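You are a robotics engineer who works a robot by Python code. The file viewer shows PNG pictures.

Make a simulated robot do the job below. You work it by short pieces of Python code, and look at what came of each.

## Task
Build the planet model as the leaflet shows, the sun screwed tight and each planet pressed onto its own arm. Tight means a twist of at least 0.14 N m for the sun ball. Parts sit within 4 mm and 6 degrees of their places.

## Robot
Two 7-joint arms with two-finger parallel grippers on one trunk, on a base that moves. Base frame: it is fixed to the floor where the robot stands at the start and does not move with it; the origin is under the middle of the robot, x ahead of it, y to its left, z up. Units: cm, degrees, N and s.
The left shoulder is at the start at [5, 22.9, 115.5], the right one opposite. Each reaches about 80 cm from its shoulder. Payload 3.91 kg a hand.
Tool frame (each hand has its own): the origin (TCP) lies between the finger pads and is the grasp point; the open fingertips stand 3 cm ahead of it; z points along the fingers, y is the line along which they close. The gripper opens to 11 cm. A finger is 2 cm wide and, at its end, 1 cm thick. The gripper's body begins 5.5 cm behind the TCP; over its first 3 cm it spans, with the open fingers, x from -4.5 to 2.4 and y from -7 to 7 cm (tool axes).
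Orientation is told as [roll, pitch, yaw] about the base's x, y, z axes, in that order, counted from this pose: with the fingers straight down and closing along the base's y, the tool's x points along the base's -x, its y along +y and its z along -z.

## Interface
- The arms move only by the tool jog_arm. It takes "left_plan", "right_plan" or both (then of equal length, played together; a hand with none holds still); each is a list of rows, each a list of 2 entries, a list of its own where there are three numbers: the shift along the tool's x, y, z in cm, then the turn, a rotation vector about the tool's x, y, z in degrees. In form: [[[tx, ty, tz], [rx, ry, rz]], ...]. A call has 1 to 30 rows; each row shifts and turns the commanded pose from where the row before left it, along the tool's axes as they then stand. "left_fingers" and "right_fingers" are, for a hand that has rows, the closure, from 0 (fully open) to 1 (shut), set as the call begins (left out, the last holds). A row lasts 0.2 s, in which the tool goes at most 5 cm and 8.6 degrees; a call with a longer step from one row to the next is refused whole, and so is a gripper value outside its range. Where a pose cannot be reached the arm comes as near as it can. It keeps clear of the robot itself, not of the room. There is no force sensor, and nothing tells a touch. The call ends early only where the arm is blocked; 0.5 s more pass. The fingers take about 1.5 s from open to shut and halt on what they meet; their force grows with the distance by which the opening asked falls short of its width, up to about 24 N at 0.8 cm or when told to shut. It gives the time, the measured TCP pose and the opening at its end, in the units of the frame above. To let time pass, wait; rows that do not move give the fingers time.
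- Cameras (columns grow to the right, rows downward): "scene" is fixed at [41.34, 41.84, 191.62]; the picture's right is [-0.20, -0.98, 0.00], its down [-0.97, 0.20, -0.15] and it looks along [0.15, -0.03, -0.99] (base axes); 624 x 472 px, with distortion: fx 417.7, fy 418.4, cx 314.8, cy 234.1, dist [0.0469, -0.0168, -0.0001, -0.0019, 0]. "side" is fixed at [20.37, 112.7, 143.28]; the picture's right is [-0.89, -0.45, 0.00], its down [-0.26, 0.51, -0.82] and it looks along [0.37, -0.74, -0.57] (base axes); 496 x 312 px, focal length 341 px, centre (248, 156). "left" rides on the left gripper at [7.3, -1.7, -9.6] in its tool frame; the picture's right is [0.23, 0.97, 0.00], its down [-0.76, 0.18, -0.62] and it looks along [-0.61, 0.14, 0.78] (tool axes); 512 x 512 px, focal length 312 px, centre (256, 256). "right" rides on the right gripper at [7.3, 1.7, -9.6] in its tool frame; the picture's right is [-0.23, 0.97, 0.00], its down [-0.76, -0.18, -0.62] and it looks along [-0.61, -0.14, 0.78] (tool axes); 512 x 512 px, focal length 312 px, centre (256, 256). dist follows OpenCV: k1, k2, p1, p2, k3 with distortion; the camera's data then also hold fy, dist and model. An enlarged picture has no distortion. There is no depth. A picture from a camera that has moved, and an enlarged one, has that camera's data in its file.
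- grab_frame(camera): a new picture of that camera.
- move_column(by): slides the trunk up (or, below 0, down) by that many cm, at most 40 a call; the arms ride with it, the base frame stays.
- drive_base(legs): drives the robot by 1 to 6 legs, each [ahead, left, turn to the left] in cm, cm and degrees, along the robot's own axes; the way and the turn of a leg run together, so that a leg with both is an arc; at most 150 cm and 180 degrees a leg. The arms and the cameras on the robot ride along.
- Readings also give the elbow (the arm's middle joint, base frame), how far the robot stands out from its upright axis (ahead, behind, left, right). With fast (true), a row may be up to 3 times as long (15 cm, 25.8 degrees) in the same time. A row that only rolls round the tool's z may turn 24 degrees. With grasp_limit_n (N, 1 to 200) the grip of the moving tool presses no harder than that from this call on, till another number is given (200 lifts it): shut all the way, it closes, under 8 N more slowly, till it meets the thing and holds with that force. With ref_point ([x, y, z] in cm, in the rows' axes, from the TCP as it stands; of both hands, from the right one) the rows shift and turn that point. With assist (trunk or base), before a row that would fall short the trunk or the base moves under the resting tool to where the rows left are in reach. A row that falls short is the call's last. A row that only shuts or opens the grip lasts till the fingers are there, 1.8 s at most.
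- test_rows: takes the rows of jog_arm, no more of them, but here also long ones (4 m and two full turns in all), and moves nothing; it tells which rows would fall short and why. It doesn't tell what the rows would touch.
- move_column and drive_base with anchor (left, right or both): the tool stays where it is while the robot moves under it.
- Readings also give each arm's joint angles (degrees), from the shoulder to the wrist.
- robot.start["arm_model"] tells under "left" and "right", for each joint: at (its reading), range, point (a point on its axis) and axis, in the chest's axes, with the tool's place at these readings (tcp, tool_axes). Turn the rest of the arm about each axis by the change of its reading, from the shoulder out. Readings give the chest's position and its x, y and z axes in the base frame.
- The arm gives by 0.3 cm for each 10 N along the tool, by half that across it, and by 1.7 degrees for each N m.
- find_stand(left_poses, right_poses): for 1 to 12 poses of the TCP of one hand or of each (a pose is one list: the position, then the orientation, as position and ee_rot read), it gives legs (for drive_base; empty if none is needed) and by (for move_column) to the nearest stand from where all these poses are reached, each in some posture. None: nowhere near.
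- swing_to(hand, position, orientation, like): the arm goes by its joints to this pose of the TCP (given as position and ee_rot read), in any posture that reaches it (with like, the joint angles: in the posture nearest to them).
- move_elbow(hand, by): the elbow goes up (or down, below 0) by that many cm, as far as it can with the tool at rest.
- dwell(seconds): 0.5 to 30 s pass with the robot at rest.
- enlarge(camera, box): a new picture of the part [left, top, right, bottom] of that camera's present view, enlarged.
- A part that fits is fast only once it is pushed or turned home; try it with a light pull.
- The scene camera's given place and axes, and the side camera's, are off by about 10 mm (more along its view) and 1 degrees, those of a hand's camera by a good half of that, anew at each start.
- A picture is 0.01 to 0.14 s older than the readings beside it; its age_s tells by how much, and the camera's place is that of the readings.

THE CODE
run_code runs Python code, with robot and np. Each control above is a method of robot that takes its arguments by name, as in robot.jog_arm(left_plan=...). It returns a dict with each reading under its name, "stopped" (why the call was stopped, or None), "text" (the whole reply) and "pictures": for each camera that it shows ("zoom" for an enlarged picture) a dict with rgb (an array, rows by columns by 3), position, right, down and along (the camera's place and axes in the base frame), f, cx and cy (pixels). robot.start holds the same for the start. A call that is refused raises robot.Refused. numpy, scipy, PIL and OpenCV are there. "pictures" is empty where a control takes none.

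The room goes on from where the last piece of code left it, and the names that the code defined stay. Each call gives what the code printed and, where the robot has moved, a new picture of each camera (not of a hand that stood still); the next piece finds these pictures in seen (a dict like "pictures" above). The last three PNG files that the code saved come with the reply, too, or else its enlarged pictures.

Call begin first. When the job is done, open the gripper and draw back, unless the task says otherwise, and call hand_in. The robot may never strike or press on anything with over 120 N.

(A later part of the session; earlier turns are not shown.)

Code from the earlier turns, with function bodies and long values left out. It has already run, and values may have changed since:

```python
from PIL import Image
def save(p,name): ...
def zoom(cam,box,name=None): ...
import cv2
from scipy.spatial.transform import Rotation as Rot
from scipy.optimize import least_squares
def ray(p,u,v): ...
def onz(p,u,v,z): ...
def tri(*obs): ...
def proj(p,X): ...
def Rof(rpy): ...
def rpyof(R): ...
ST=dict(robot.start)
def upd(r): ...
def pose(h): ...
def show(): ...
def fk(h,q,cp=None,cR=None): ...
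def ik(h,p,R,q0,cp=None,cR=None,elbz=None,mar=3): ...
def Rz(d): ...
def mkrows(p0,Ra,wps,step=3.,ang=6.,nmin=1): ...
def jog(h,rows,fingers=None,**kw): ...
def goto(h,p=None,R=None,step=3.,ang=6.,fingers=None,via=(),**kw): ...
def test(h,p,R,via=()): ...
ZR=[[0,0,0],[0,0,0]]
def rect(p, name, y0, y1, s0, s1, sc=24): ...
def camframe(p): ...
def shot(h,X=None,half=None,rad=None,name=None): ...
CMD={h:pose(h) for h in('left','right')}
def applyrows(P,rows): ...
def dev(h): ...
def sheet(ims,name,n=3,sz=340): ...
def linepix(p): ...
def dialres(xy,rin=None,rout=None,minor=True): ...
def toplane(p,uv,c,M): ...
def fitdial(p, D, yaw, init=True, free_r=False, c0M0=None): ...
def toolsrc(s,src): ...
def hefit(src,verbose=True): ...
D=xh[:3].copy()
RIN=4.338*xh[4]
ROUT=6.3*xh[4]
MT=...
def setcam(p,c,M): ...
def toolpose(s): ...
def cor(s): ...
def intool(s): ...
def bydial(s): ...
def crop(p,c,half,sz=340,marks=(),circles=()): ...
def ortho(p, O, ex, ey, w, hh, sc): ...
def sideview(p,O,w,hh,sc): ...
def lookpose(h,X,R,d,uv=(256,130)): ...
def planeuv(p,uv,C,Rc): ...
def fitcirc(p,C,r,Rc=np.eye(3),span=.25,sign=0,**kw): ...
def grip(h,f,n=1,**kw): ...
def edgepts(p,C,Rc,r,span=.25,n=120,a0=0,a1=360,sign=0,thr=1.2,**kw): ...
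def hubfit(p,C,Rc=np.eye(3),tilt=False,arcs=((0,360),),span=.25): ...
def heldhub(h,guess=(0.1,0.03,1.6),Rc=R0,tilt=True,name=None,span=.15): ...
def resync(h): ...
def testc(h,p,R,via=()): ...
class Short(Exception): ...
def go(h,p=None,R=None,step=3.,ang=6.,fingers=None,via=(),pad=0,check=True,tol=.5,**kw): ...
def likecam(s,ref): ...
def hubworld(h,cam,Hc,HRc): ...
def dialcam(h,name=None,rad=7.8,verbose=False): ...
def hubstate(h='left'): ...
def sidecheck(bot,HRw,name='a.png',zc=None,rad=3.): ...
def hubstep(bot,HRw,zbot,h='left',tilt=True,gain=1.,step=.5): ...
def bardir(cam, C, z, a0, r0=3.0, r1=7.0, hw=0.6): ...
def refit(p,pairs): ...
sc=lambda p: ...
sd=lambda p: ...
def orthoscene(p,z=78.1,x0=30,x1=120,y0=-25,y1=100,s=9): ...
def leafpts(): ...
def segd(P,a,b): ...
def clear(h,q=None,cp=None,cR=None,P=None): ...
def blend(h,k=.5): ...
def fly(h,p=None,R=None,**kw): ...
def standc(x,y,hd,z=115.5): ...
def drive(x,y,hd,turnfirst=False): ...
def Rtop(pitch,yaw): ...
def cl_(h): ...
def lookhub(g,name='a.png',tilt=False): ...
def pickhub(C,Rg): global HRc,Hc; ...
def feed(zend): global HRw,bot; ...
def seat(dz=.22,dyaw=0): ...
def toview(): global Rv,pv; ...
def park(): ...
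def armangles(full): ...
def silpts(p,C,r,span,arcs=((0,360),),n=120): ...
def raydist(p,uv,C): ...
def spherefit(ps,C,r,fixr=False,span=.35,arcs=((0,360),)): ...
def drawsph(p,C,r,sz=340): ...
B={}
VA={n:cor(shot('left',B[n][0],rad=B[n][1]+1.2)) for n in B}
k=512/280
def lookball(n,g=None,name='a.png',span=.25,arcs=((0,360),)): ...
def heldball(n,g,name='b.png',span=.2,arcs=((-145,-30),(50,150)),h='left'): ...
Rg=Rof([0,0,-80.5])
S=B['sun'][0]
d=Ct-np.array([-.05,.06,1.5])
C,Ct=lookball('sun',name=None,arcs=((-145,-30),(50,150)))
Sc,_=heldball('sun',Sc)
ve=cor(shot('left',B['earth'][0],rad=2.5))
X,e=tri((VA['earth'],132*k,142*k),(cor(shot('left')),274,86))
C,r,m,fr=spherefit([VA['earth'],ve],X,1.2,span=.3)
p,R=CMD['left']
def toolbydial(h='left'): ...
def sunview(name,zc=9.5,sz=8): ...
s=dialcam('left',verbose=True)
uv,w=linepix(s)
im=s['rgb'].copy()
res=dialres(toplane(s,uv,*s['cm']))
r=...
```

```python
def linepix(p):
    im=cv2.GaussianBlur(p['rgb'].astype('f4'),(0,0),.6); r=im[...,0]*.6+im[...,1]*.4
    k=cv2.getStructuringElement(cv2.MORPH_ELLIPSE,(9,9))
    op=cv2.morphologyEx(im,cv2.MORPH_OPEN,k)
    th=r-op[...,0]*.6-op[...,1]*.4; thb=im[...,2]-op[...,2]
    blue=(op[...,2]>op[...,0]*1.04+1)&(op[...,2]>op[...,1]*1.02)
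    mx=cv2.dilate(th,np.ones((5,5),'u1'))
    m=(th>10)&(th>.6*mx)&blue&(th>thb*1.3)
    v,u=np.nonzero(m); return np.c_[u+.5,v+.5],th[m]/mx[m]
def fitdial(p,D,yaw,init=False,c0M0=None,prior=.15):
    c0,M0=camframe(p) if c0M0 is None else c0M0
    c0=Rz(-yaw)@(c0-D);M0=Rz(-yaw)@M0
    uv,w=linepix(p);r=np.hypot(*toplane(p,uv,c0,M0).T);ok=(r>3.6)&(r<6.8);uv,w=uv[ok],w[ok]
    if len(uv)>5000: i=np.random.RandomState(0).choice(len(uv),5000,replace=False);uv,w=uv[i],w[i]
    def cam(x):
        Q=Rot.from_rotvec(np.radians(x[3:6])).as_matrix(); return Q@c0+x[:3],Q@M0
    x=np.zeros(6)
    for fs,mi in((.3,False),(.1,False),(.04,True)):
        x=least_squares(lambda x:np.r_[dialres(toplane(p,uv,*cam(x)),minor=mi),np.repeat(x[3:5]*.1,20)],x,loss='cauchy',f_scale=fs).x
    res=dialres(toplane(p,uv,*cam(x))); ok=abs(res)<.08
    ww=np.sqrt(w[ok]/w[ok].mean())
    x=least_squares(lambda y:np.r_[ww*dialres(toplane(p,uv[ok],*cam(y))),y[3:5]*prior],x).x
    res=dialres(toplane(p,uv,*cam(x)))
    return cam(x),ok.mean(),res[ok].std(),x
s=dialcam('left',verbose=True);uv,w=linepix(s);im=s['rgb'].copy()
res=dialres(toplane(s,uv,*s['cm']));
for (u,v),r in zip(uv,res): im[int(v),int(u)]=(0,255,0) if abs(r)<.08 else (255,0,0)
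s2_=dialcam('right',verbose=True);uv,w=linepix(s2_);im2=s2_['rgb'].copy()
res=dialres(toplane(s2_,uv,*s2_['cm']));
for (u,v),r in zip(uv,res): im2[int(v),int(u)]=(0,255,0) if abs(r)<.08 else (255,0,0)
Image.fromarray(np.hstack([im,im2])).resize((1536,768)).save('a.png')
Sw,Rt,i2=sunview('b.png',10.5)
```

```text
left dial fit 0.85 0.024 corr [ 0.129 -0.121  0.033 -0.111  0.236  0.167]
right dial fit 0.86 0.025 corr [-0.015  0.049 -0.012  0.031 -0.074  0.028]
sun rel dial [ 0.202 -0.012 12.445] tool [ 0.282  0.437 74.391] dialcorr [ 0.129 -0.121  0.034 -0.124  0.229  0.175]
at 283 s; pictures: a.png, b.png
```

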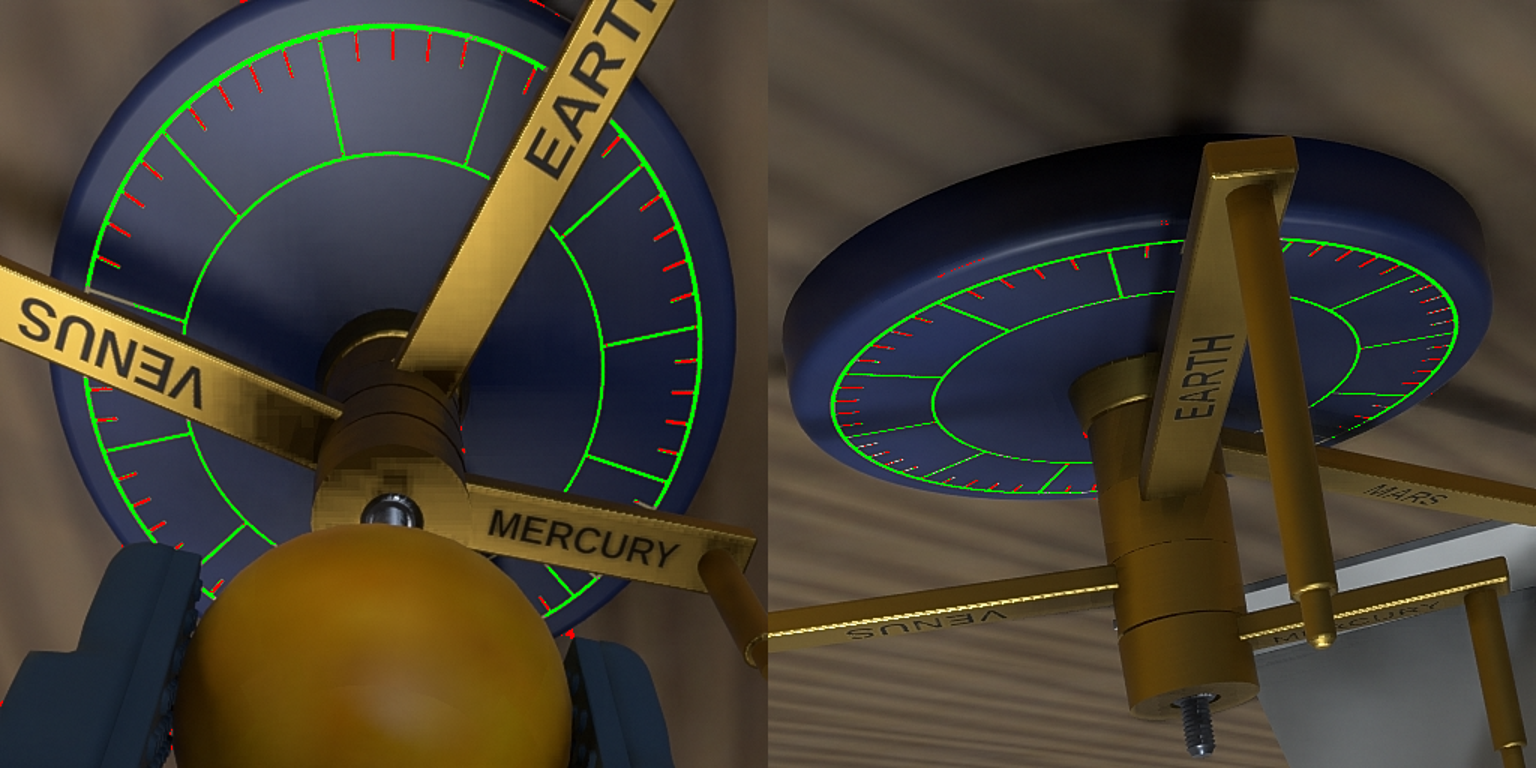

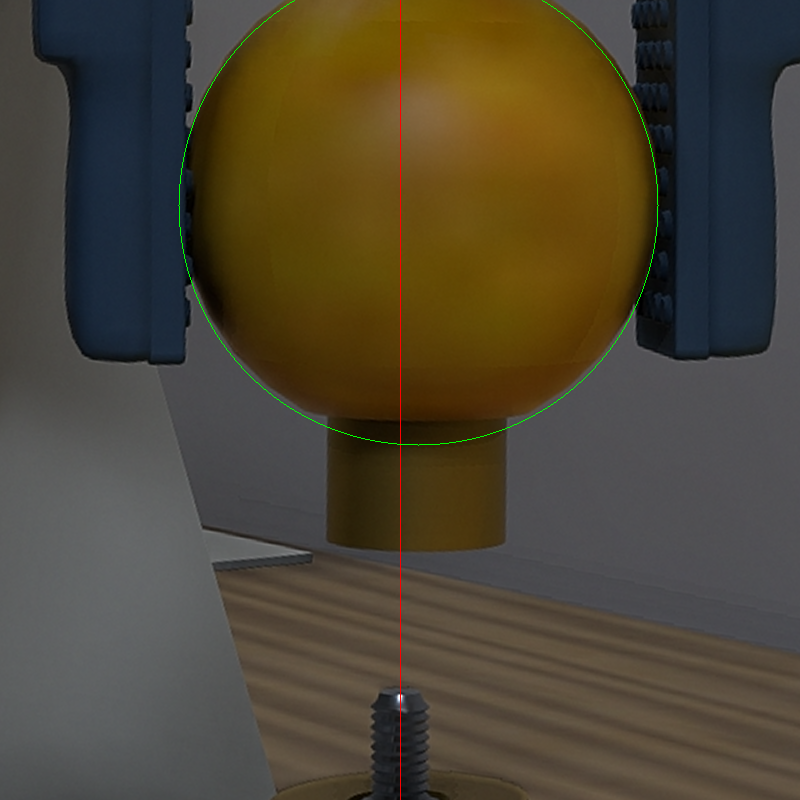

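```python
def dialres(xy,rin=None,rout=None,minor=True):
    rin=RIN if rin is None else rin; rout=ROUT if rout is None else rout
    r=np.hypot(xy[:,0],xy[:,1]);a=np.degrees(np.arctan2(xy[:,1],xy[:,0]))
    c=[r-rin,r-rout]
    dm=r*np.radians((a+15)%30-15); c.append(np.where((r>rin+.1)&(r<rout-.1),dm,9))
    if minor: d5=r*np.radians((a+3)%6-3); c.append(np.where((r>rout-.55)&(r<rout-.12),d5,9))
    c=np.array(c); return c[np.abs(c).argmin(0),np.arange(len(r))]
def roll(h,deg,per=8.,dz=0.,fingers=None,pad=0,**kw):
    n=int(np.ceil(abs(deg)/per));rows=[[[0,0,float(dz/n)],[0,0,float(deg/n)]]]*n+[ZR]*pad
    r=jog(h,rows,fingers,**kw);CMD[h]=applyrows(CMD[h],rows);return r
def sunstate(pr=True):
    pt,Rt,sl=toolbydial();Sw=pt+Rt@Sc
    if pr: print('sun rel dial',Sw-D,'neck z',round(Sw[2]-D[2]-3.42,3),'tool',rpyof(Rt).round(2),'tilt',np.degrees(-Rt[:2,2]).round(2),'j7',ST['left_joint angles'][6],'corr',sl['corr'][[0,1,5]])
    return Sw,Rt
roll('left',-36,pad=1);W=[]
for i in range(6):
    Sw,Rt=sunstate();W.append((Sw-D,Rt))
    if i<5: roll('left',64,pad=1)
A=np.vstack([np.c_[np.eye(2),R[:2,:2]] for _,R in W]);y=np.concatenate([s[:2] for s,_ in W]);x=np.linalg.lstsq(A,y,rcond=None)[0];print('centre',x[:2],'ecc tool',x[2:],'res',(A@x-y).round(3))
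tl=np.array([-R[:2,2] for _,R in W]);x2=np.linalg.lstsq(A,np.degrees(tl.ravel()),rcond=None)[0];print('tilt',x2)
roll('left',-320,per=20,pad=2);sunstate();
```

```text
sun rel dial [ 0.104 -0.034 12.446] neck z 9.026 tool [  0.26  -0.17 110.26] tilt [ 0.3  -0.07] j7 161.9 corr [ 0.035 -0.049  0.093]
sun rel dial [ 0.209 -0.007 12.499] neck z 9.079 tool [ 0.12  0.14 46.24] tilt [0.19 0.02] j7 98.4 corr [ 0.039 -0.103  0.008]
sun rel dial [ 0.199 -0.059 12.421] neck z 9.001 tool [ -0.01  -0.12 -17.7 ] tilt [-0.11  0.04] j7 34.7 corr [-0.06  -0.033  0.145]
sun rel dial [ 0.171 -0.089 12.468] neck z 9.048 tool [  0.13  -0.   -81.8 ] tilt [-0.13 -0.02] j7 -29.1 corr [-0.005  0.012  0.162]
sun rel dial [ 0.118 -0.133 12.457] neck z 9.037 tool [  -0.24    0.16 -145.83] tilt [ 0.   -0.28] j7 -93.0 corr [0.007 0.005 0.095]
sun rel dial [ 0.088 -0.08  12.373] neck z 8.953 tool [  0.16  -0.36 150.45] tilt [ 0.39 -0.03] j7 -156.5 corr [ 0.163 -0.021  0.184]
centre [ 0.152 -0.068] ecc tool [-0.052  0.025] res [ 0.006  0.005 -0.039 -0.006  0.009 -0.001  0.012 -0.028  0.004  0.015  0.006  0.015]
tilt [ 0.101 -0.058  0.051 -0.069]
sun rel dial [ 0.216 -0.032 12.406] neck z 8.986 tool [  0.38  -0.14 110.23] tilt [ 0.4  -0.01] j7 160.4 corr [0.089 0.002 0.132]
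at 298 s; pictures: scene, left, side, 731_zoom.png, 734_zoom.png, 737_zoom.png
```

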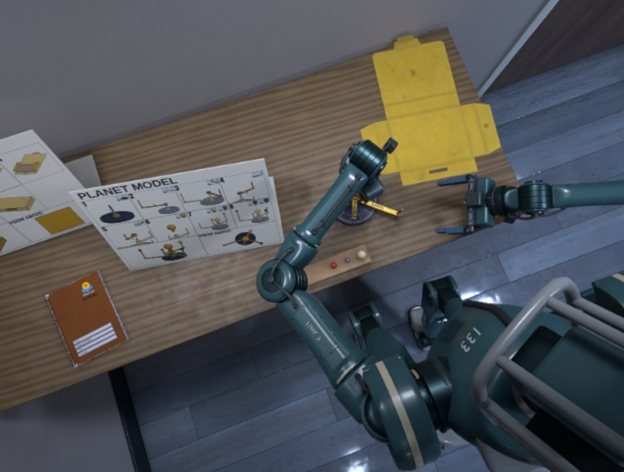

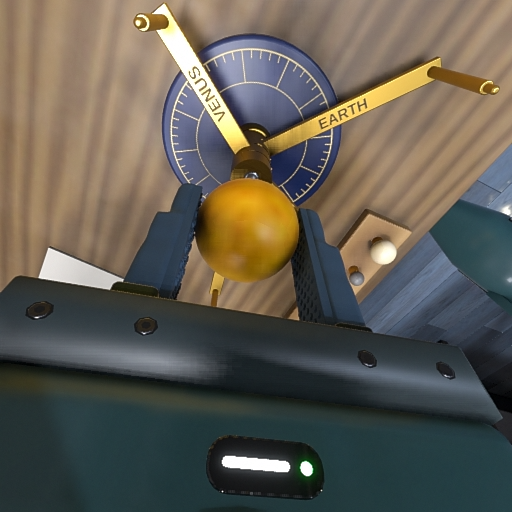

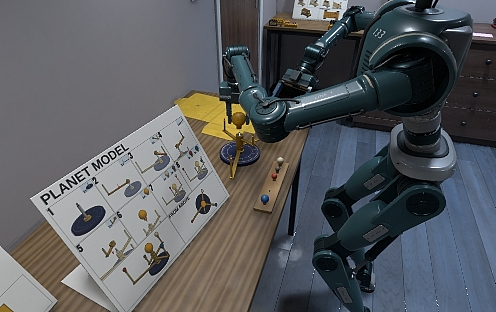

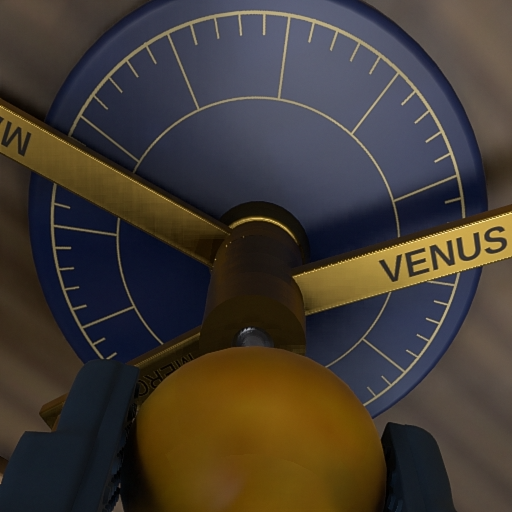

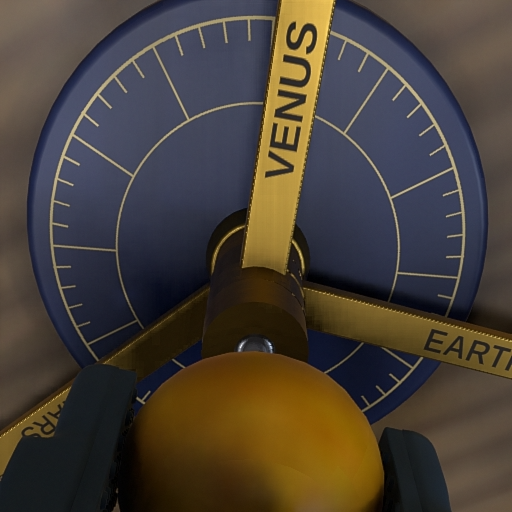

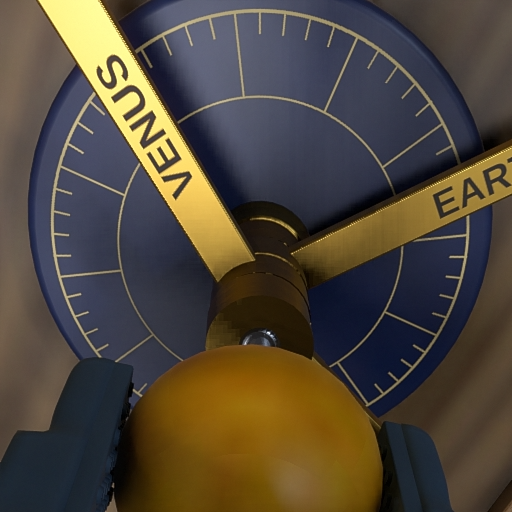

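```python
def sunstep(Sw,neckz,gain=.8,step=.3):
    p,R=CMD['left'];go('left',p+np.r_[(D[:2]-Sw[:2])*gain,neckz-(Sw[2]-D[2]-3.42)],R,step=step,pad=1,check=False);return sunstate()
Sw,Rt=sunstate()
Sw,Rt=sunstep(Sw,8.1,1.)
for z in(7.8,7.7,7.66):
    Sw,Rt=sunstep(Sw,z,.7)
    if z<7.75 and np.linalg.norm(Sw[:2]-D[:2])<.04: break
ims=[]
for i in range(4):
    p,R=CMD['left'];go('left',p-[0,0,.1],R,step=.05,pad=1,check=False);Sw,Rt=sunstate();print('   cmd z',CMD['left'][0][2].round(3))
Sw,Rt,i2=sunview('b.png',9.);heldball('sun',Sc,name=None);
```

```text
sun rel dial [ 0.212 -0.032 12.406] neck z 8.986 tool [  0.36  -0.13 110.23] tilt [ 0.38 -0.  ] j7 160.4 corr [0.089 0.001 0.13 ]
sun rel dial [-0.07   0.051 11.612] neck z 8.192 tool [  0.36  -0.12 110.03] tilt [0.38 0.  ] j7 160.4 corr [ 0.151 -0.042  0.065]
sun rel dial [-0.006 -0.1   11.186] neck z 7.766 tool [  0.39  -0.11 109.99] tilt [0.4  0.03] j7 160.2 corr [ 0.137 -0.065  0.029]
sun rel dial [ 0.013 -0.004 11.068] neck z 7.648 tool [  0.39  -0.12 110.  ] tilt [0.41 0.02] j7 160.1 corr [ 0.177 -0.049  0.033]
sun rel dial [ 0.016  0.007 11.052] neck z 7.632 tool [  0.35  -0.11 110.02] tilt [0.37 0.01] j7 160.1 corr [ 0.176 -0.05   0.038]
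   cmd z 91.88
sun rel dial [ 0.014  0.016 10.917] neck z 7.497 tool [  0.36  -0.09 110.02] tilt [0.37 0.04] j7 160.0 corr [ 0.146 -0.005  0.077]
   cmd z 91.78
sun rel dial [ 0.014  0.012 10.784] neck z 7.364 tool [  0.39  -0.1  110.01] tilt [0.4  0.04] j7 160.0 corr [ 0.071 -0.007  0.07 ]
   cmd z 91.68
sun rel dial [-0.021  0.028 10.653] neck z 7.233 tool [  0.36  -0.08 110.02] tilt [0.36 0.04] j7 160.0 corr [ 0.134 -0.01   0.071]
   cmd z 91.58
sun rel dial [-0.02   0.028 10.653] tool [  0.364  -0.082 110.024] dialcorr [ 0.134 -0.01   0.043  0.029  0.164  0.076]
sun held in tool [-0.031  0.069  1.425] 0.005 0.97
at 303 s; pictures: scene, left, side, b.png
```

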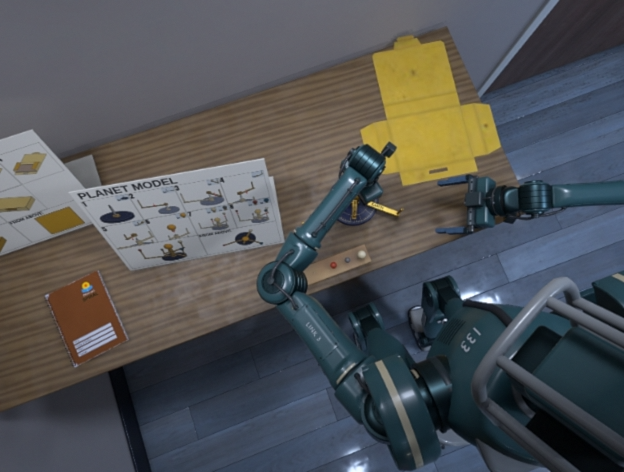

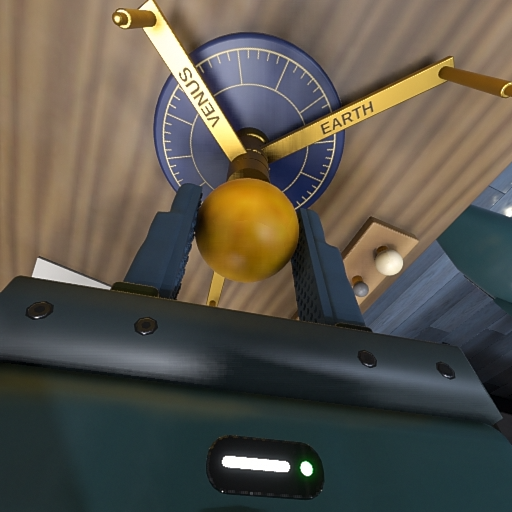

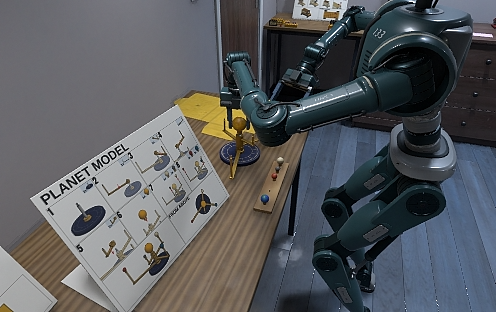

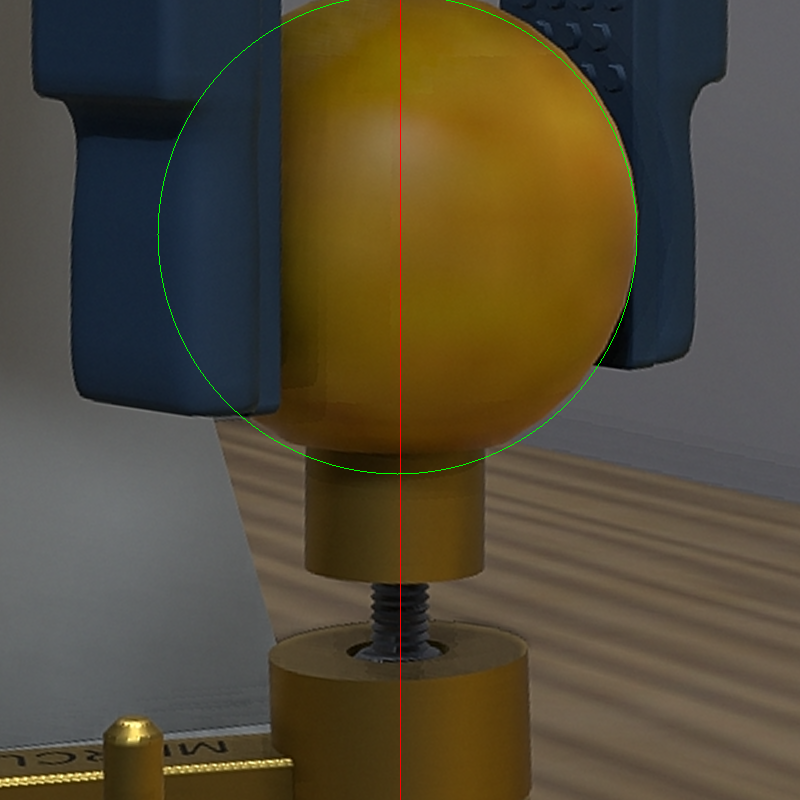

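```python
p,R=CMD['left'];go('left',p+[.03,-.02,0],R,step=.05,check=False)
for i in range(6):
    p,R=CMD['left'];go('left',p-[0,0,.08],R,step=.04,pad=1,check=False);Sw,Rt=sunstate()
    lag=Sw[2]-D[2]-3.42-(CMD['left'][0][2]-84.33);print('   cmd z',CMD['left'][0][2].round(3),'lag',lag.round(3))
    if lag>.11: break
Sw,Rt,i2=sunview('b.png',9.);heldball('sun',Sc,name=None);
```

```text
sun rel dial [ 0.007  0.089 10.642] neck z 7.222 tool [  0.38  -0.03 110.01] tilt [0.37 0.1 ] j7 159.9 corr [0.22  0.    0.019]
   cmd z 91.5 lag 0.052
sun rel dial [ 0.011  0.093 10.506] neck z 7.086 tool [  0.37  -0.07 110.03] tilt [0.37 0.06] j7 159.8 corr [0.138 0.021 0.087]
   cmd z 91.42 lag -0.003
sun rel dial [ 0.002  0.09  10.515] neck z 7.095 tool [  0.37  -0.06 110.01] tilt [0.37 0.07] j7 159.8 corr [0.132 0.026 0.076]
   cmd z 91.34 lag 0.086
sun rel dial [ 0.017  0.091 10.4  ] neck z 6.98 tool [  0.38  -0.09 110.02] tilt [0.39 0.04] j7 159.8 corr [ 0.175 -0.013  0.028]
   cmd z 91.26 lag 0.05
sun rel dial [ 0.012  0.032 10.239] neck z 6.819 tool [  0.3  -0.2 110. ] tilt [ 0.35 -0.09] j7 159.9 corr [ 0.07  -0.015  0.098]
   cmd z 91.18 lag -0.031
sun rel dial [ 0.011  0.037 10.231] neck z 6.811 tool [  0.25  -0.14 110.  ] tilt [ 0.28 -0.05] j7 159.8 corr [ 0.089 -0.013  0.099]
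   cmd z 91.1 lag 0.041
sun rel dial [ 0.007  0.036 10.231] tool [  0.231  -0.14  110.002] dialcorr [ 0.088 -0.013  0.011  0.001  0.18   0.097]
sun held in tool [-0.029  0.068  1.426] 0.0037 1.0
at 308 s; pictures: scene, left, side, b.png
```

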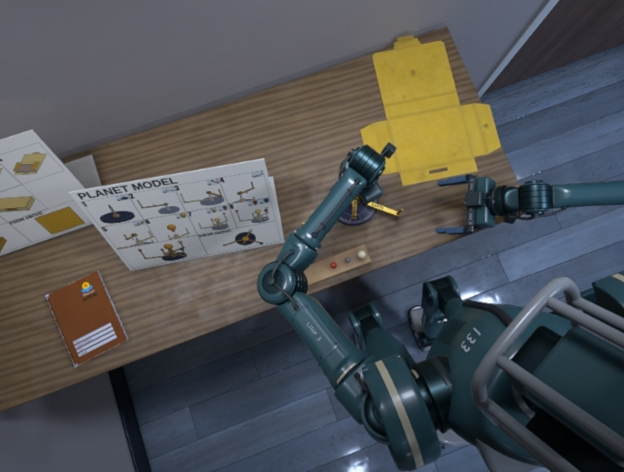

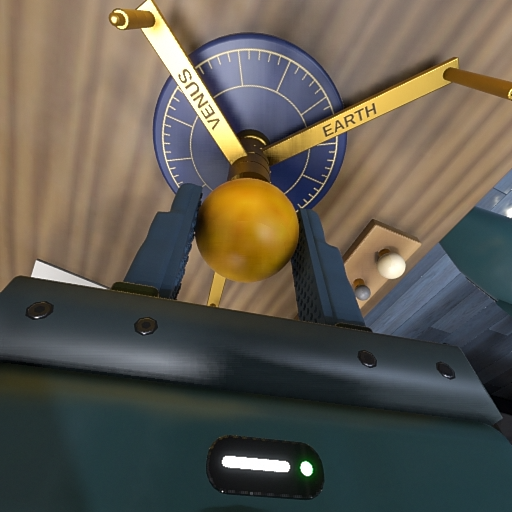

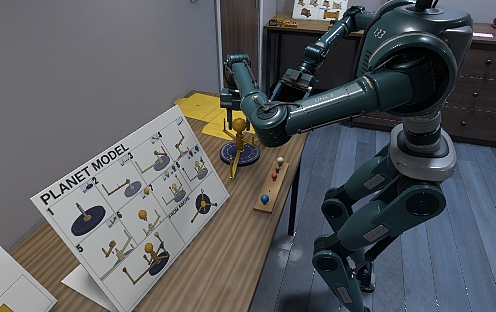

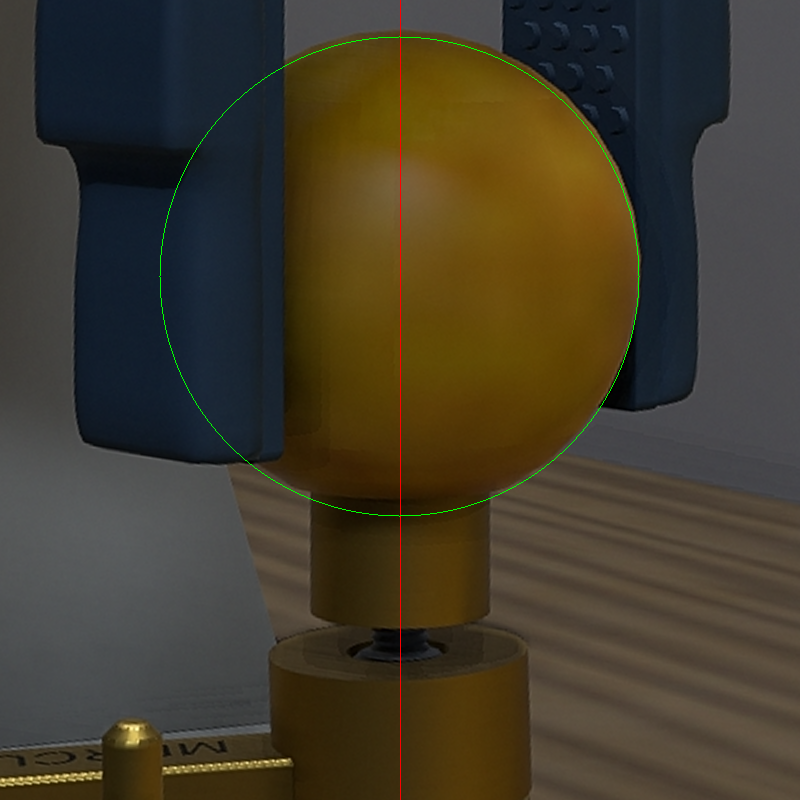

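```python
for i in range(4):
    p,R=CMD['left'];go('left',p-[0,0,.07],R,step=.04,pad=1,check=False);Sw,Rt=sunstate()
    lag=Sw[2]-D[2]-3.42-(CMD['left'][0][2]-84.33);print('   cmd z',CMD['left'][0][2].round(3),'lag',lag.round(3))
    if lag>.13: break
Sw,Rt,i2=sunview('b.png',9.);Sc2,it0=heldball('sun',Sc,name=None);
```

```text
sun rel dial [ 0.012  0.034 10.229] neck z 6.809 tool [  0.25  -0.14 110.  ] tilt [ 0.28 -0.05] j7 159.8 corr [ 0.09  -0.014  0.093]
   cmd z 91.03 lag 0.11
sun rel dial [ 0.011  0.036 10.229] neck z 6.809 tool [  0.24  -0.12 110.  ] tilt [ 0.26 -0.03] j7 159.8 corr [ 0.087 -0.004  0.098]
   cmd z 90.96 lag 0.179
sun rel dial [ 0.01   0.036 10.229] tool [  0.236  -0.121 110.004] dialcorr [ 0.087 -0.004  0.006  0.041  0.196  0.098]
sun held in tool [-0.029  0.067  1.426] 0.0036 1.0
at 310 s; pictures: scene, side, b.png
```

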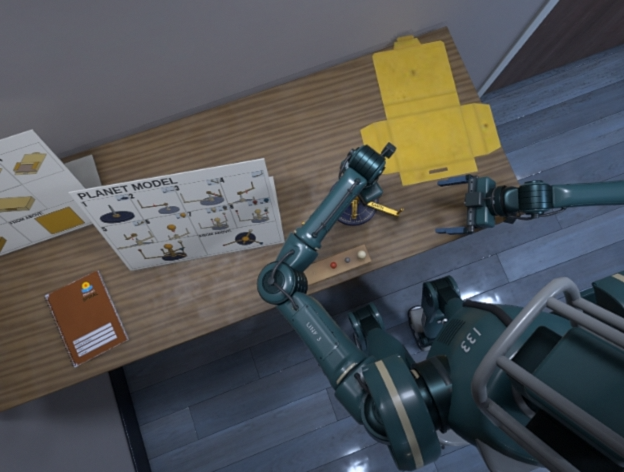

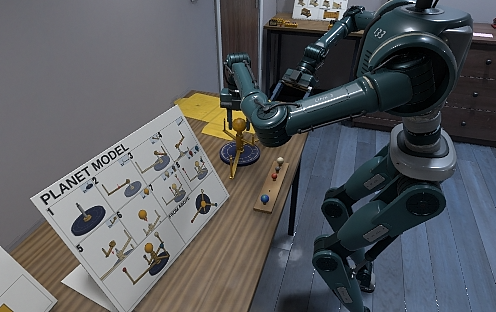

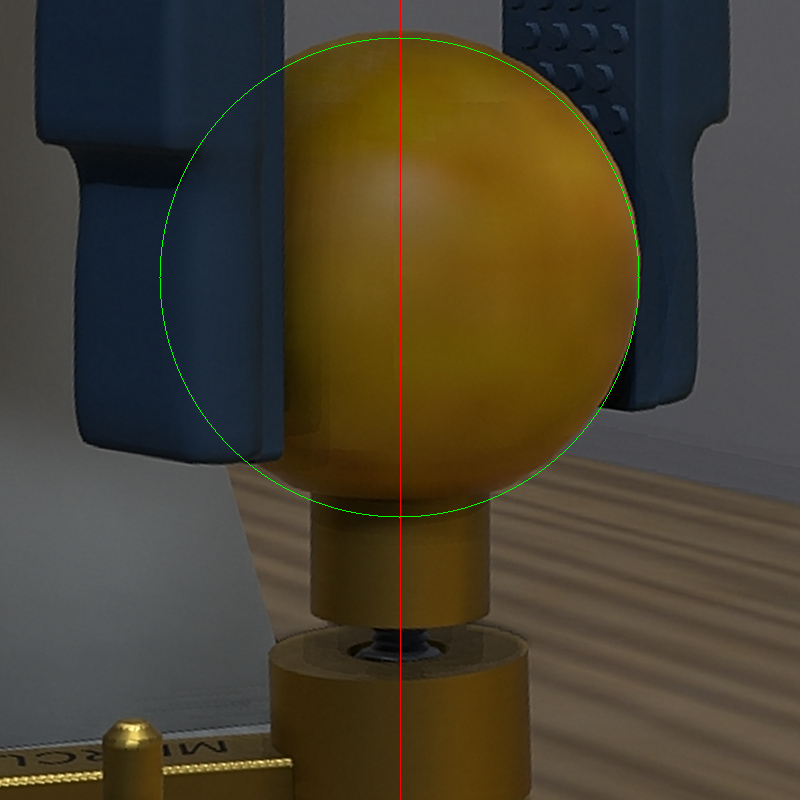

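```python
for i in range(5):
    roll('left',64,dz=.01,pad=1);Sw,Rt=sunstate()
    s=dialcam('left')
    if abs(s['corr'][5])>1.5: print('base turned');break
Sw,Rt,i2=sunview('b.png',9.);Sc2,it1=heldball('sun',Sc,name=None);
Image.fromarray(np.hstack([it0['rgb'],it1['rgb']])).save('a.png')
```

```text
sun rel dial [ 0.062  0.079 10.22 ] neck z 6.8 tool [ 0.05  0.29 46.38] tilt [0.23 0.18] j7 97.3 corr [ 0.071 -0.094  0.315]
sun rel dial [ 0.033  0.014 10.195] neck z 6.775 tool [ -0.01  -0.16 -18.01] tilt [-0.15  0.06] j7 33.8 corr [ 0.027 -0.095  0.281]
sun rel dial [-0.002 -0.038 10.18 ] neck z 6.76 tool [  0.09  -0.04 -81.91] tilt [-0.1   0.02] j7 -29.5 corr [-0.069  0.057  0.186]
sun rel dial [-0.06  -0.065 10.169] neck z 6.749 tool [  -0.03    0.28 -145.78] tilt [-0.22 -0.18] j7 -92.9 corr [ 0.047 -0.013  0.156]
sun rel dial [-0.015 -0.007 10.14 ] neck z 6.72 tool [  0.01  -0.24 149.95] tilt [ 0.21 -0.11] j7 -157.0 corr [ 0.035 -0.024  0.236]
sun rel dial [-0.017 -0.006 10.14 ] tool [  0.013  -0.228 149.956] dialcorr [ 0.036 -0.024  0.112  0.062  0.137  0.238]
sun held in tool [-0.017  0.069  1.402] 0.0035 0.99
at 319 s; pictures: scene, left, side, b.png, a.png
```

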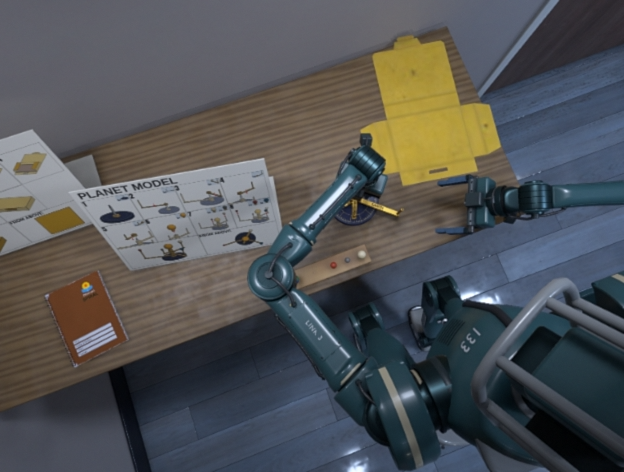

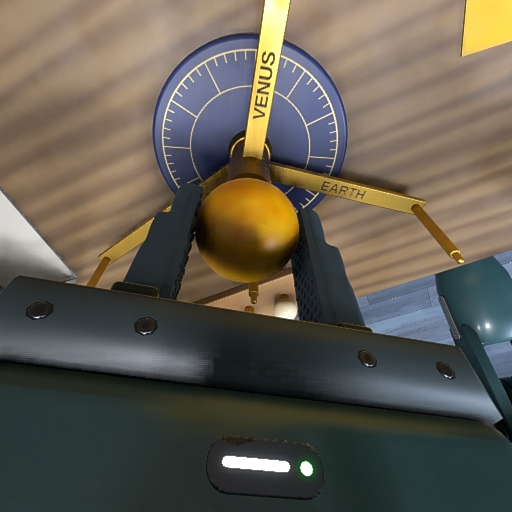

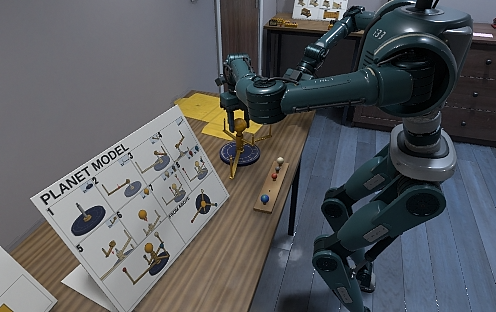

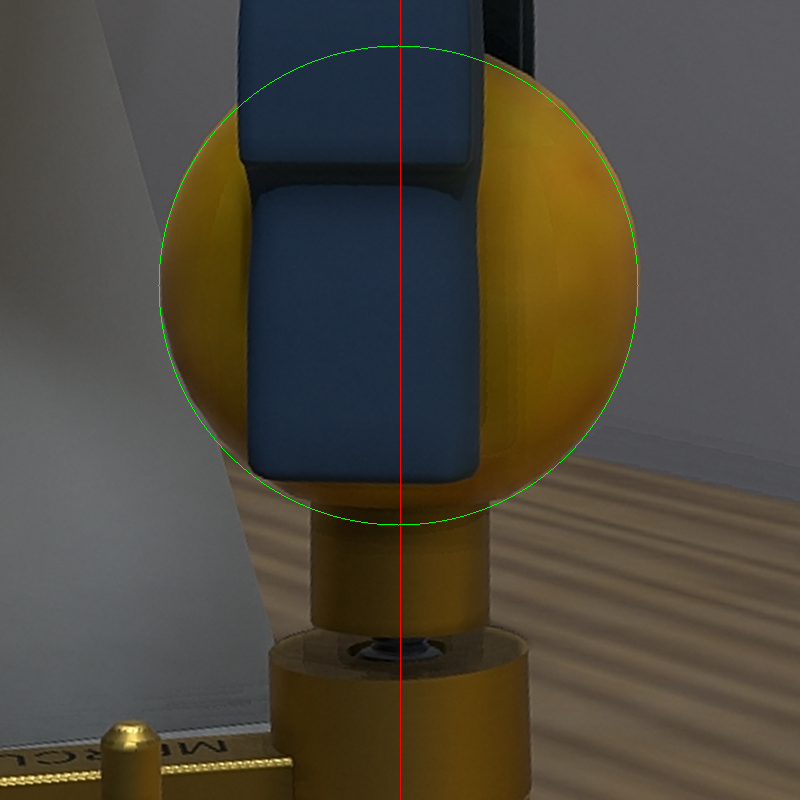

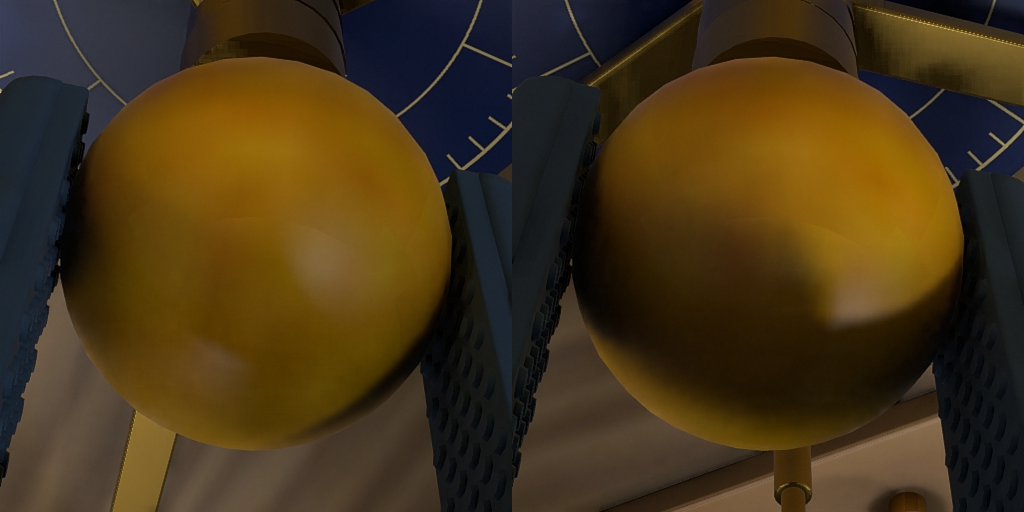

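```python
AX=np.array([.01,.055,1.42])
def regrip(force=8):
    global Sc
    p,R=CMD['left'];go('left',p+[0,0,.12],R,step=.06,check=False)
    grip('left',.45,2)
    roll('left',-(158-ST['left_joint angles'][6]),per=16,pad=2)
    for i in range(3):
        C,it=heldball('sun',AX,name=None);d=C-AX
        if np.linalg.norm(d[:2])<.05 and abs(d[2])<.08: break
        p,R=CMD['left'];go('left',p+R@d*.8,R,step=.1,pad=1,check=False)
    grip('left',1.,3,grasp_limit_n=force);print('opening',ST['left_opening'])
    Sc,it=heldball('sun',C,name=None);return it
def sunmap(it,C):
    lon=np.radians(np.arange(-80,80,.5));lat=np.radians(np.arange(5,72,1.))
    n=np.stack(np.broadcast_arrays(np.cos(lat)[:,None]*np.cos(lon),np.cos(lat)[:,None]*np.sin(lon),-np.sin(lat)[:,None]),-1)
    X=C+2.4*n-it['position'];z=X@it['along'];u=it['cx']+it['f']*(X@it['right'])/z-.5;v=it['cy']+it['f']*(X@it['down'])/z-.5
    im=(cv2.GaussianBlur(it['rgb'].astype('f4'),(0,0),2)/255)**2.2;ch=(im[...,1]-im[...,2])/(im[...,0]-im[...,2]+1e-4)
    m=cv2.remap(np.log(np.clip(ch,.05,2)),u.astype('f4'),v.astype('f4'),cv2.INTER_LINEAR);return m-cv2.GaussianBlur(m,(0,0),25)
def sunslip(m0,m1,rng=60):
    sh=np.arange(-rng,rng+1);sc_=[np.corrcoef(m0[:,70:250].ravel(),m1[:,70+s:250+s].ravel())[0,1] for s in sh];i=int(np.argmax(sc_));return sh[i]*.5,round(sc_[i],2)
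print('slip in stroke 1',sunslip(sunmap(it0,Sc),sunmap(it1,Sc)))
it0=regrip(8);m0=sunmap(it0,Sc);Sw,Rt=sunstate()
for i in range(5):
    roll('left',63,dz=.022,pad=1);Sw,Rt=sunstate()
    s=dialcam('left');C,it1=heldball('sun',Sc,name=None);print('   slip',sunslip(m0,sunmap(it1,C)))
    if abs(s['corr'][5])>1.5: print('base turned');break
Sw,Rt,i2=sunview('b.png',9.)
Image.fromarray(np.clip(np.vstack([m0,sunmap(it1,C)])*800+128,0,255).astype('u1')).resize((960,402)).save('a.png')
```

```text
slip in stroke 1 (np.float64(0.0), np.float64(0.88))
sun held in tool [0.038 0.118 1.494] 0.0033 0.97
sun held in tool [0.001 0.105 1.505] 0.0036 1.0
sun held in tool [-0.067 -0.039  1.413] 0.0036 0.99
opening 4.7
sun held in tool [-0.008  0.072  1.411] 0.0046 1.0
sun rel dial [ 0.019  0.033 10.142] neck z 6.722 tool [  0.36  -0.1  104.86] tilt [ 0.37 -0.  ] j7 155.1 corr [0.136 0.041 0.033]
sun rel dial [ 0.053  0.075 10.131] neck z 6.711 tool [ 0.08  0.31 41.67] tilt [0.29 0.15] j7 92.9 corr [ 0.072 -0.072  0.368]
sun held in tool [-0.009  0.071  1.409] 0.0033 0.89
   slip (np.float64(0.0), np.float64(0.97))
sun rel dial [ 0.021  0.015 10.106] neck z 6.686 tool [  0.06  -0.03 -21.38] tilt [-0.05 -0.05] j7 30.6 corr [ 0.06  -0.053  0.244]
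sun held in tool [-0.018  0.075  1.427] 0.0034 0.99
   slip (np.float64(1.5), np.float64(0.82))
sun rel dial [-0.009 -0.032 10.087] neck z 6.667 tool [  0.11  -0.03 -84.36] tilt [-0.11  0.02] j7 -31.9 corr [-0.021  0.056  0.147]
sun held in tool [-0.005  0.069  1.399] 0.0037 0.99
   slip (np.float64(0.0), np.float64(0.99))
sun rel dial [-0.049 -0.057 10.079] neck z 6.659 tool [  -0.12    0.19 -147.58] tilt [-0.1 -0.2] j7 -94.8 corr [0.082 0.085 0.106]
sun held in tool [-0.008  0.073  1.401] 0.0035 1.0
   slip (np.float64(0.0), np.float64(0.98))
sun rel dial [-0.015  0.001 10.05 ] neck z 6.63 tool [ -0.01  -0.2  149.58] tilt [ 0.17 -0.12] j7 -157.3 corr [0.029 0.087 0.247]
sun held in tool [0.    0.073 1.385] 0.0036 0.99
   slip (np.float64(0.5), np.float64(0.87))
sun rel dial [-0.007 -0.001 10.05 ] tool [ -0.002  -0.254 149.58 ] dialcorr [0.029 0.087 0.069 0.098 0.141 0.247]
at 338 s; pictures: scene, side, b.png, a.png
```

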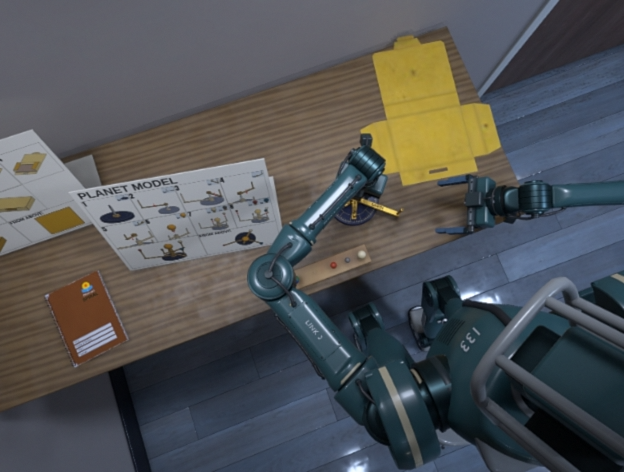

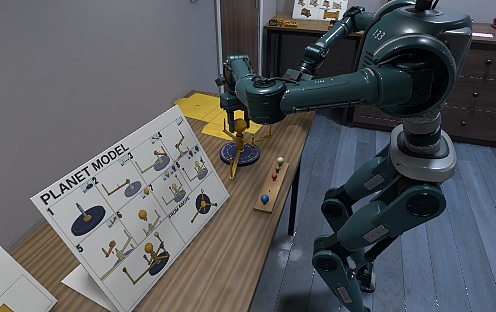

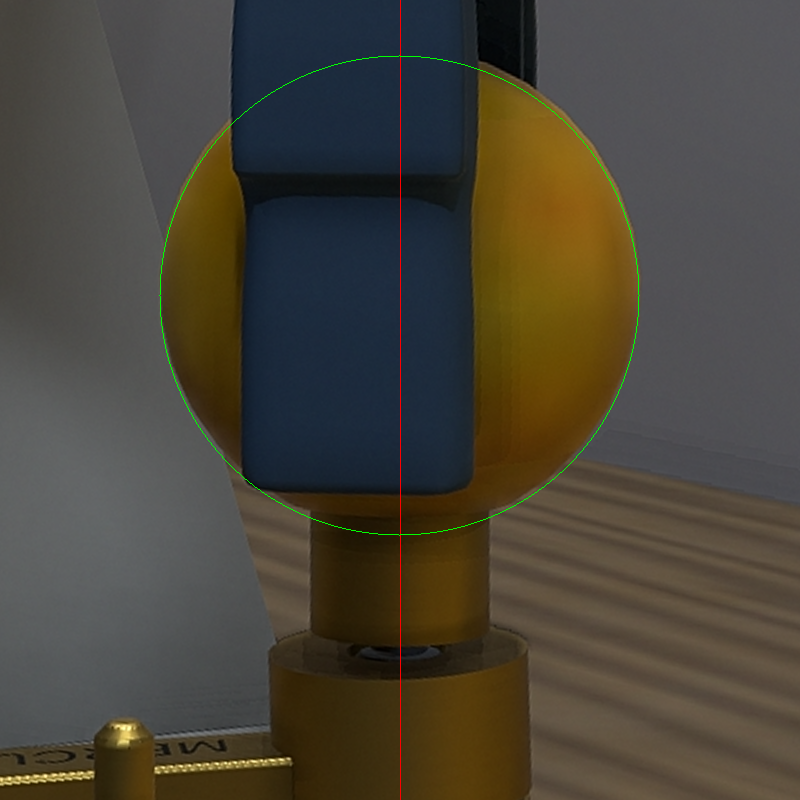

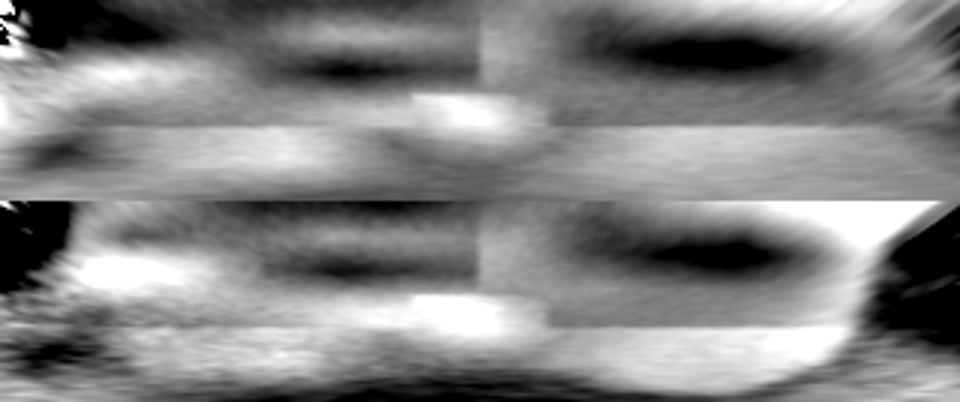

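```python
park()
p,R=CMD['right'];fly('right',p,R@Rz(150),via=[(p,R@Rz(75))],ang=8,fingers=.82)
AD=-70.;er=np.array([np.cos(np.radians(AD)),np.sin(np.radians(AD)),0])
Rh=Rtop(-61,AD+180)
ph=D+5.2*er-Rh@np.array([-1,0,2.95]);print(ph)
pre=ph+8*er+[0,0,7]
via=[([76,0,97],Rtop(-45,70))]
print(testc('right',ph,Rh,via+[(pre,Rh)]))
fly('right',pre,Rh,via=via,step=2.5,pad=2);show()
pt,Rt,s=toolbydial('right');print(pt-pre,rpyof(Rt),rpyof(Rh),s['corr'])
```

```text
[70.097 21.056 81.757]
every row is in reach
t 350.3 base [20.51, 11.33, 9.3] chest [20.44, 11.43, 115.52] out [59.3, 29.5, 40.2, 44.4]
  left [67.59, 27.93, 90.92] [0.0, -0.1, 149.3] open 4.7 q [82.2, 25.1, -89.3, 87.7, 83.1, -87.3, -157.2] elb [48.25, 50.54, 111.73]
  right [72.58, 13.54, 88.79] [0.3, 61.1, -69.7] open 1.95 q [57.4, 30.9, -65.7, 67.9, -56.8, 68.6, -83.9] elb [54.71, -20.4, 101.34]
[-0.219  0.001  0.006] [  0.406  61.192 -69.542] [ -0.  61. -70.] [-0.055 -0.007 -0.024  0.052 -0.06   0.007]
at 350 s; pictures: scene, right, side, 918_zoom.png
```

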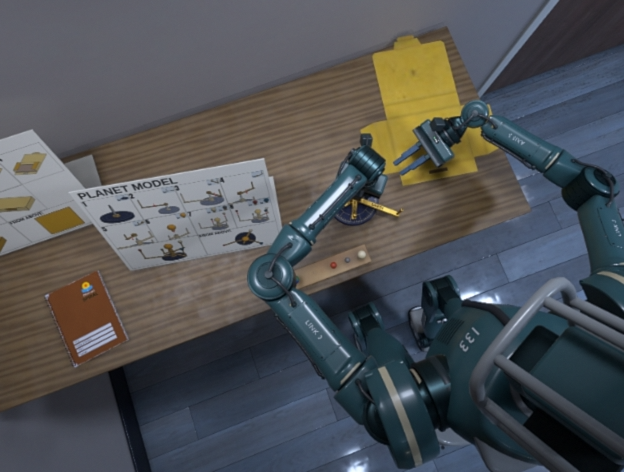

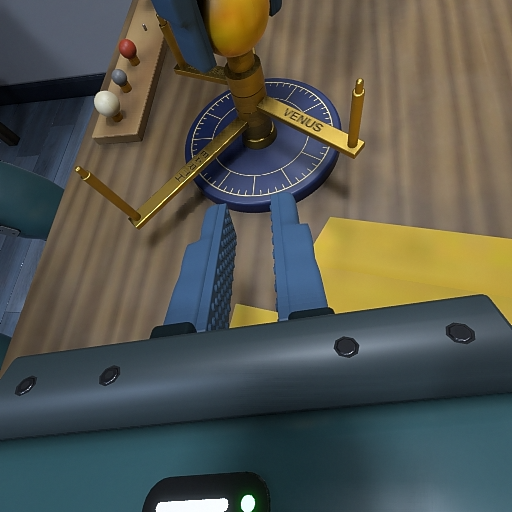

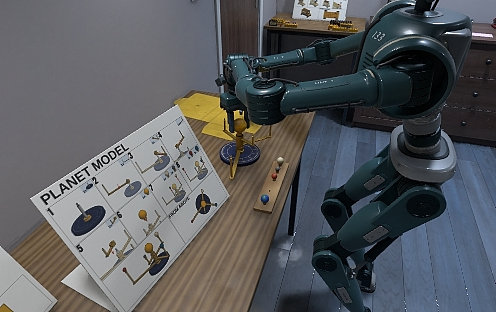

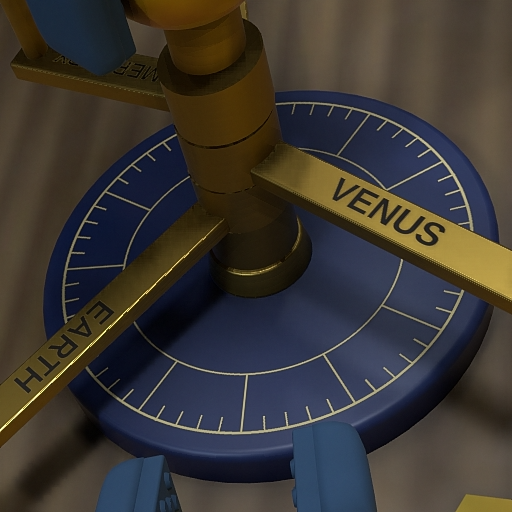

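```python
def regrip(force=8,j7=158):
    global Sc
    p,R=CMD['left'];go('left',p+[0,0,.05],R,step=.06,check=False)
    grip('left',.45,2)
    roll('left',-(j7-ST['left_joint angles'][6]),per=16,pad=2)
    for i in range(2):
        C,it=heldball('sun',AX,name=None);d=C-AX
        if np.linalg.norm(d[:2])<.09 and abs(d[2])<.12: break
        p,R=CMD['left'];go('left',p+R@d*.6,R,step=.1,pad=1,check=False)
    grip('left',1.,3,grasp_limit_n=force);print('opening',ST['left_opening'])
    Sc,it=heldball('sun',C,name=None);return it
it0=regrip(7);m0=sunmap(it0,Sc);Sw,Rt=sunstate()
fly('right',ph+[0,0,1.],Rh,via=[(ph+3*er+[0,0,2],Rh)],step=1.5,pad=2)
def tipstate():
    pt,Rt,s=toolbydial('right');tip=pt+Rt@np.array([-1,0,2.95]);c=CMD['right'][0]+CMD['right'][1]@np.array([-1,0,2.95])
    print('tip rel dial',tip-D,'cmd z',round(c[2]-D[2],3),'corr',s['corr']);return tip,c
tip,c=tipstate();off=tip[2]-c[2]
for z in(.4,.15,0,-.15,-.3):
    p,R=CMD['right'];go('right',p+[0,0,z-(c[2]+off-D[2])],R,step=.15,pad=1,check=False,tol=.8);tip,c=tipstate()
shot('right',D+3*er,rad=6,name='a.png');zoom('side',[195,80,300,175],'b.png');show()
```

```text
sun held in tool [-0.03   0.041  1.484] 0.0037 0.97
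opening 4.74
sun held in tool [-0.043  0.07   1.506] 0.0039 1.0
sun rel dial [ 0.014  0.037 10.051] neck z 6.631 tool [  0.4    0.06 105.05] tilt [0.37 0.16] j7 155.5 corr [ 0.079 -0.044  0.181]
tip rel dial [ 1.73  -5.02   1.047] cmd z 1.057 corr [-0.014  0.071 -0.067  0.012 -0.078 -0.067]
tip rel dial [ 1.817 -5.033  0.298] cmd z 0.41 corr [-0.114 -0.006 -0.019  0.072 -0.099 -0.028]
tip rel dial [ 1.744 -4.897  0.104] cmd z 0.16 corr [-0.109  0.008  0.006  0.017 -0.044 -0.054]
tip rel dial [ 1.738 -4.96   0.007] cmd z 0.01 corr [-0.062 -0.003  0.034  0.054 -0.108 -0.108]
tip rel dial [ 1.724 -4.85   0.004] cmd z -0.14 corr [-0.001 -0.052  0.033 -0.006 -0.123 -0.013]
tip rel dial [ 1.732 -4.867  0.003] cmd z -0.29 corr [ 0.044 -0.038  0.022  0.028 -0.094 -0.089]
t 365.3 base [20.52, 11.33, 9.3] chest [20.5, 11.57, 115.37] out [57.8, 29.5, 40.2, 38.6]
  left [67.57, 27.88, 91.03] [0.0, 0.2, 104.8] open 4.74 q [69.8, 23.1, -71.3, 87.6, 71.0, -99.2, 155.5] elb [47.19, 49.66, 105.83]
  right [70.03, 21.19, 81.69] [0.0, 61.2, -69.9] open 1.95 q [53.4, 19.3, -69.9, 59.4, -59.3, 60.8, -88.0] elb [54.66, -14.78, 98.32]
at 365 s; pictures: scene, right, left, side, a.png, b.png
```

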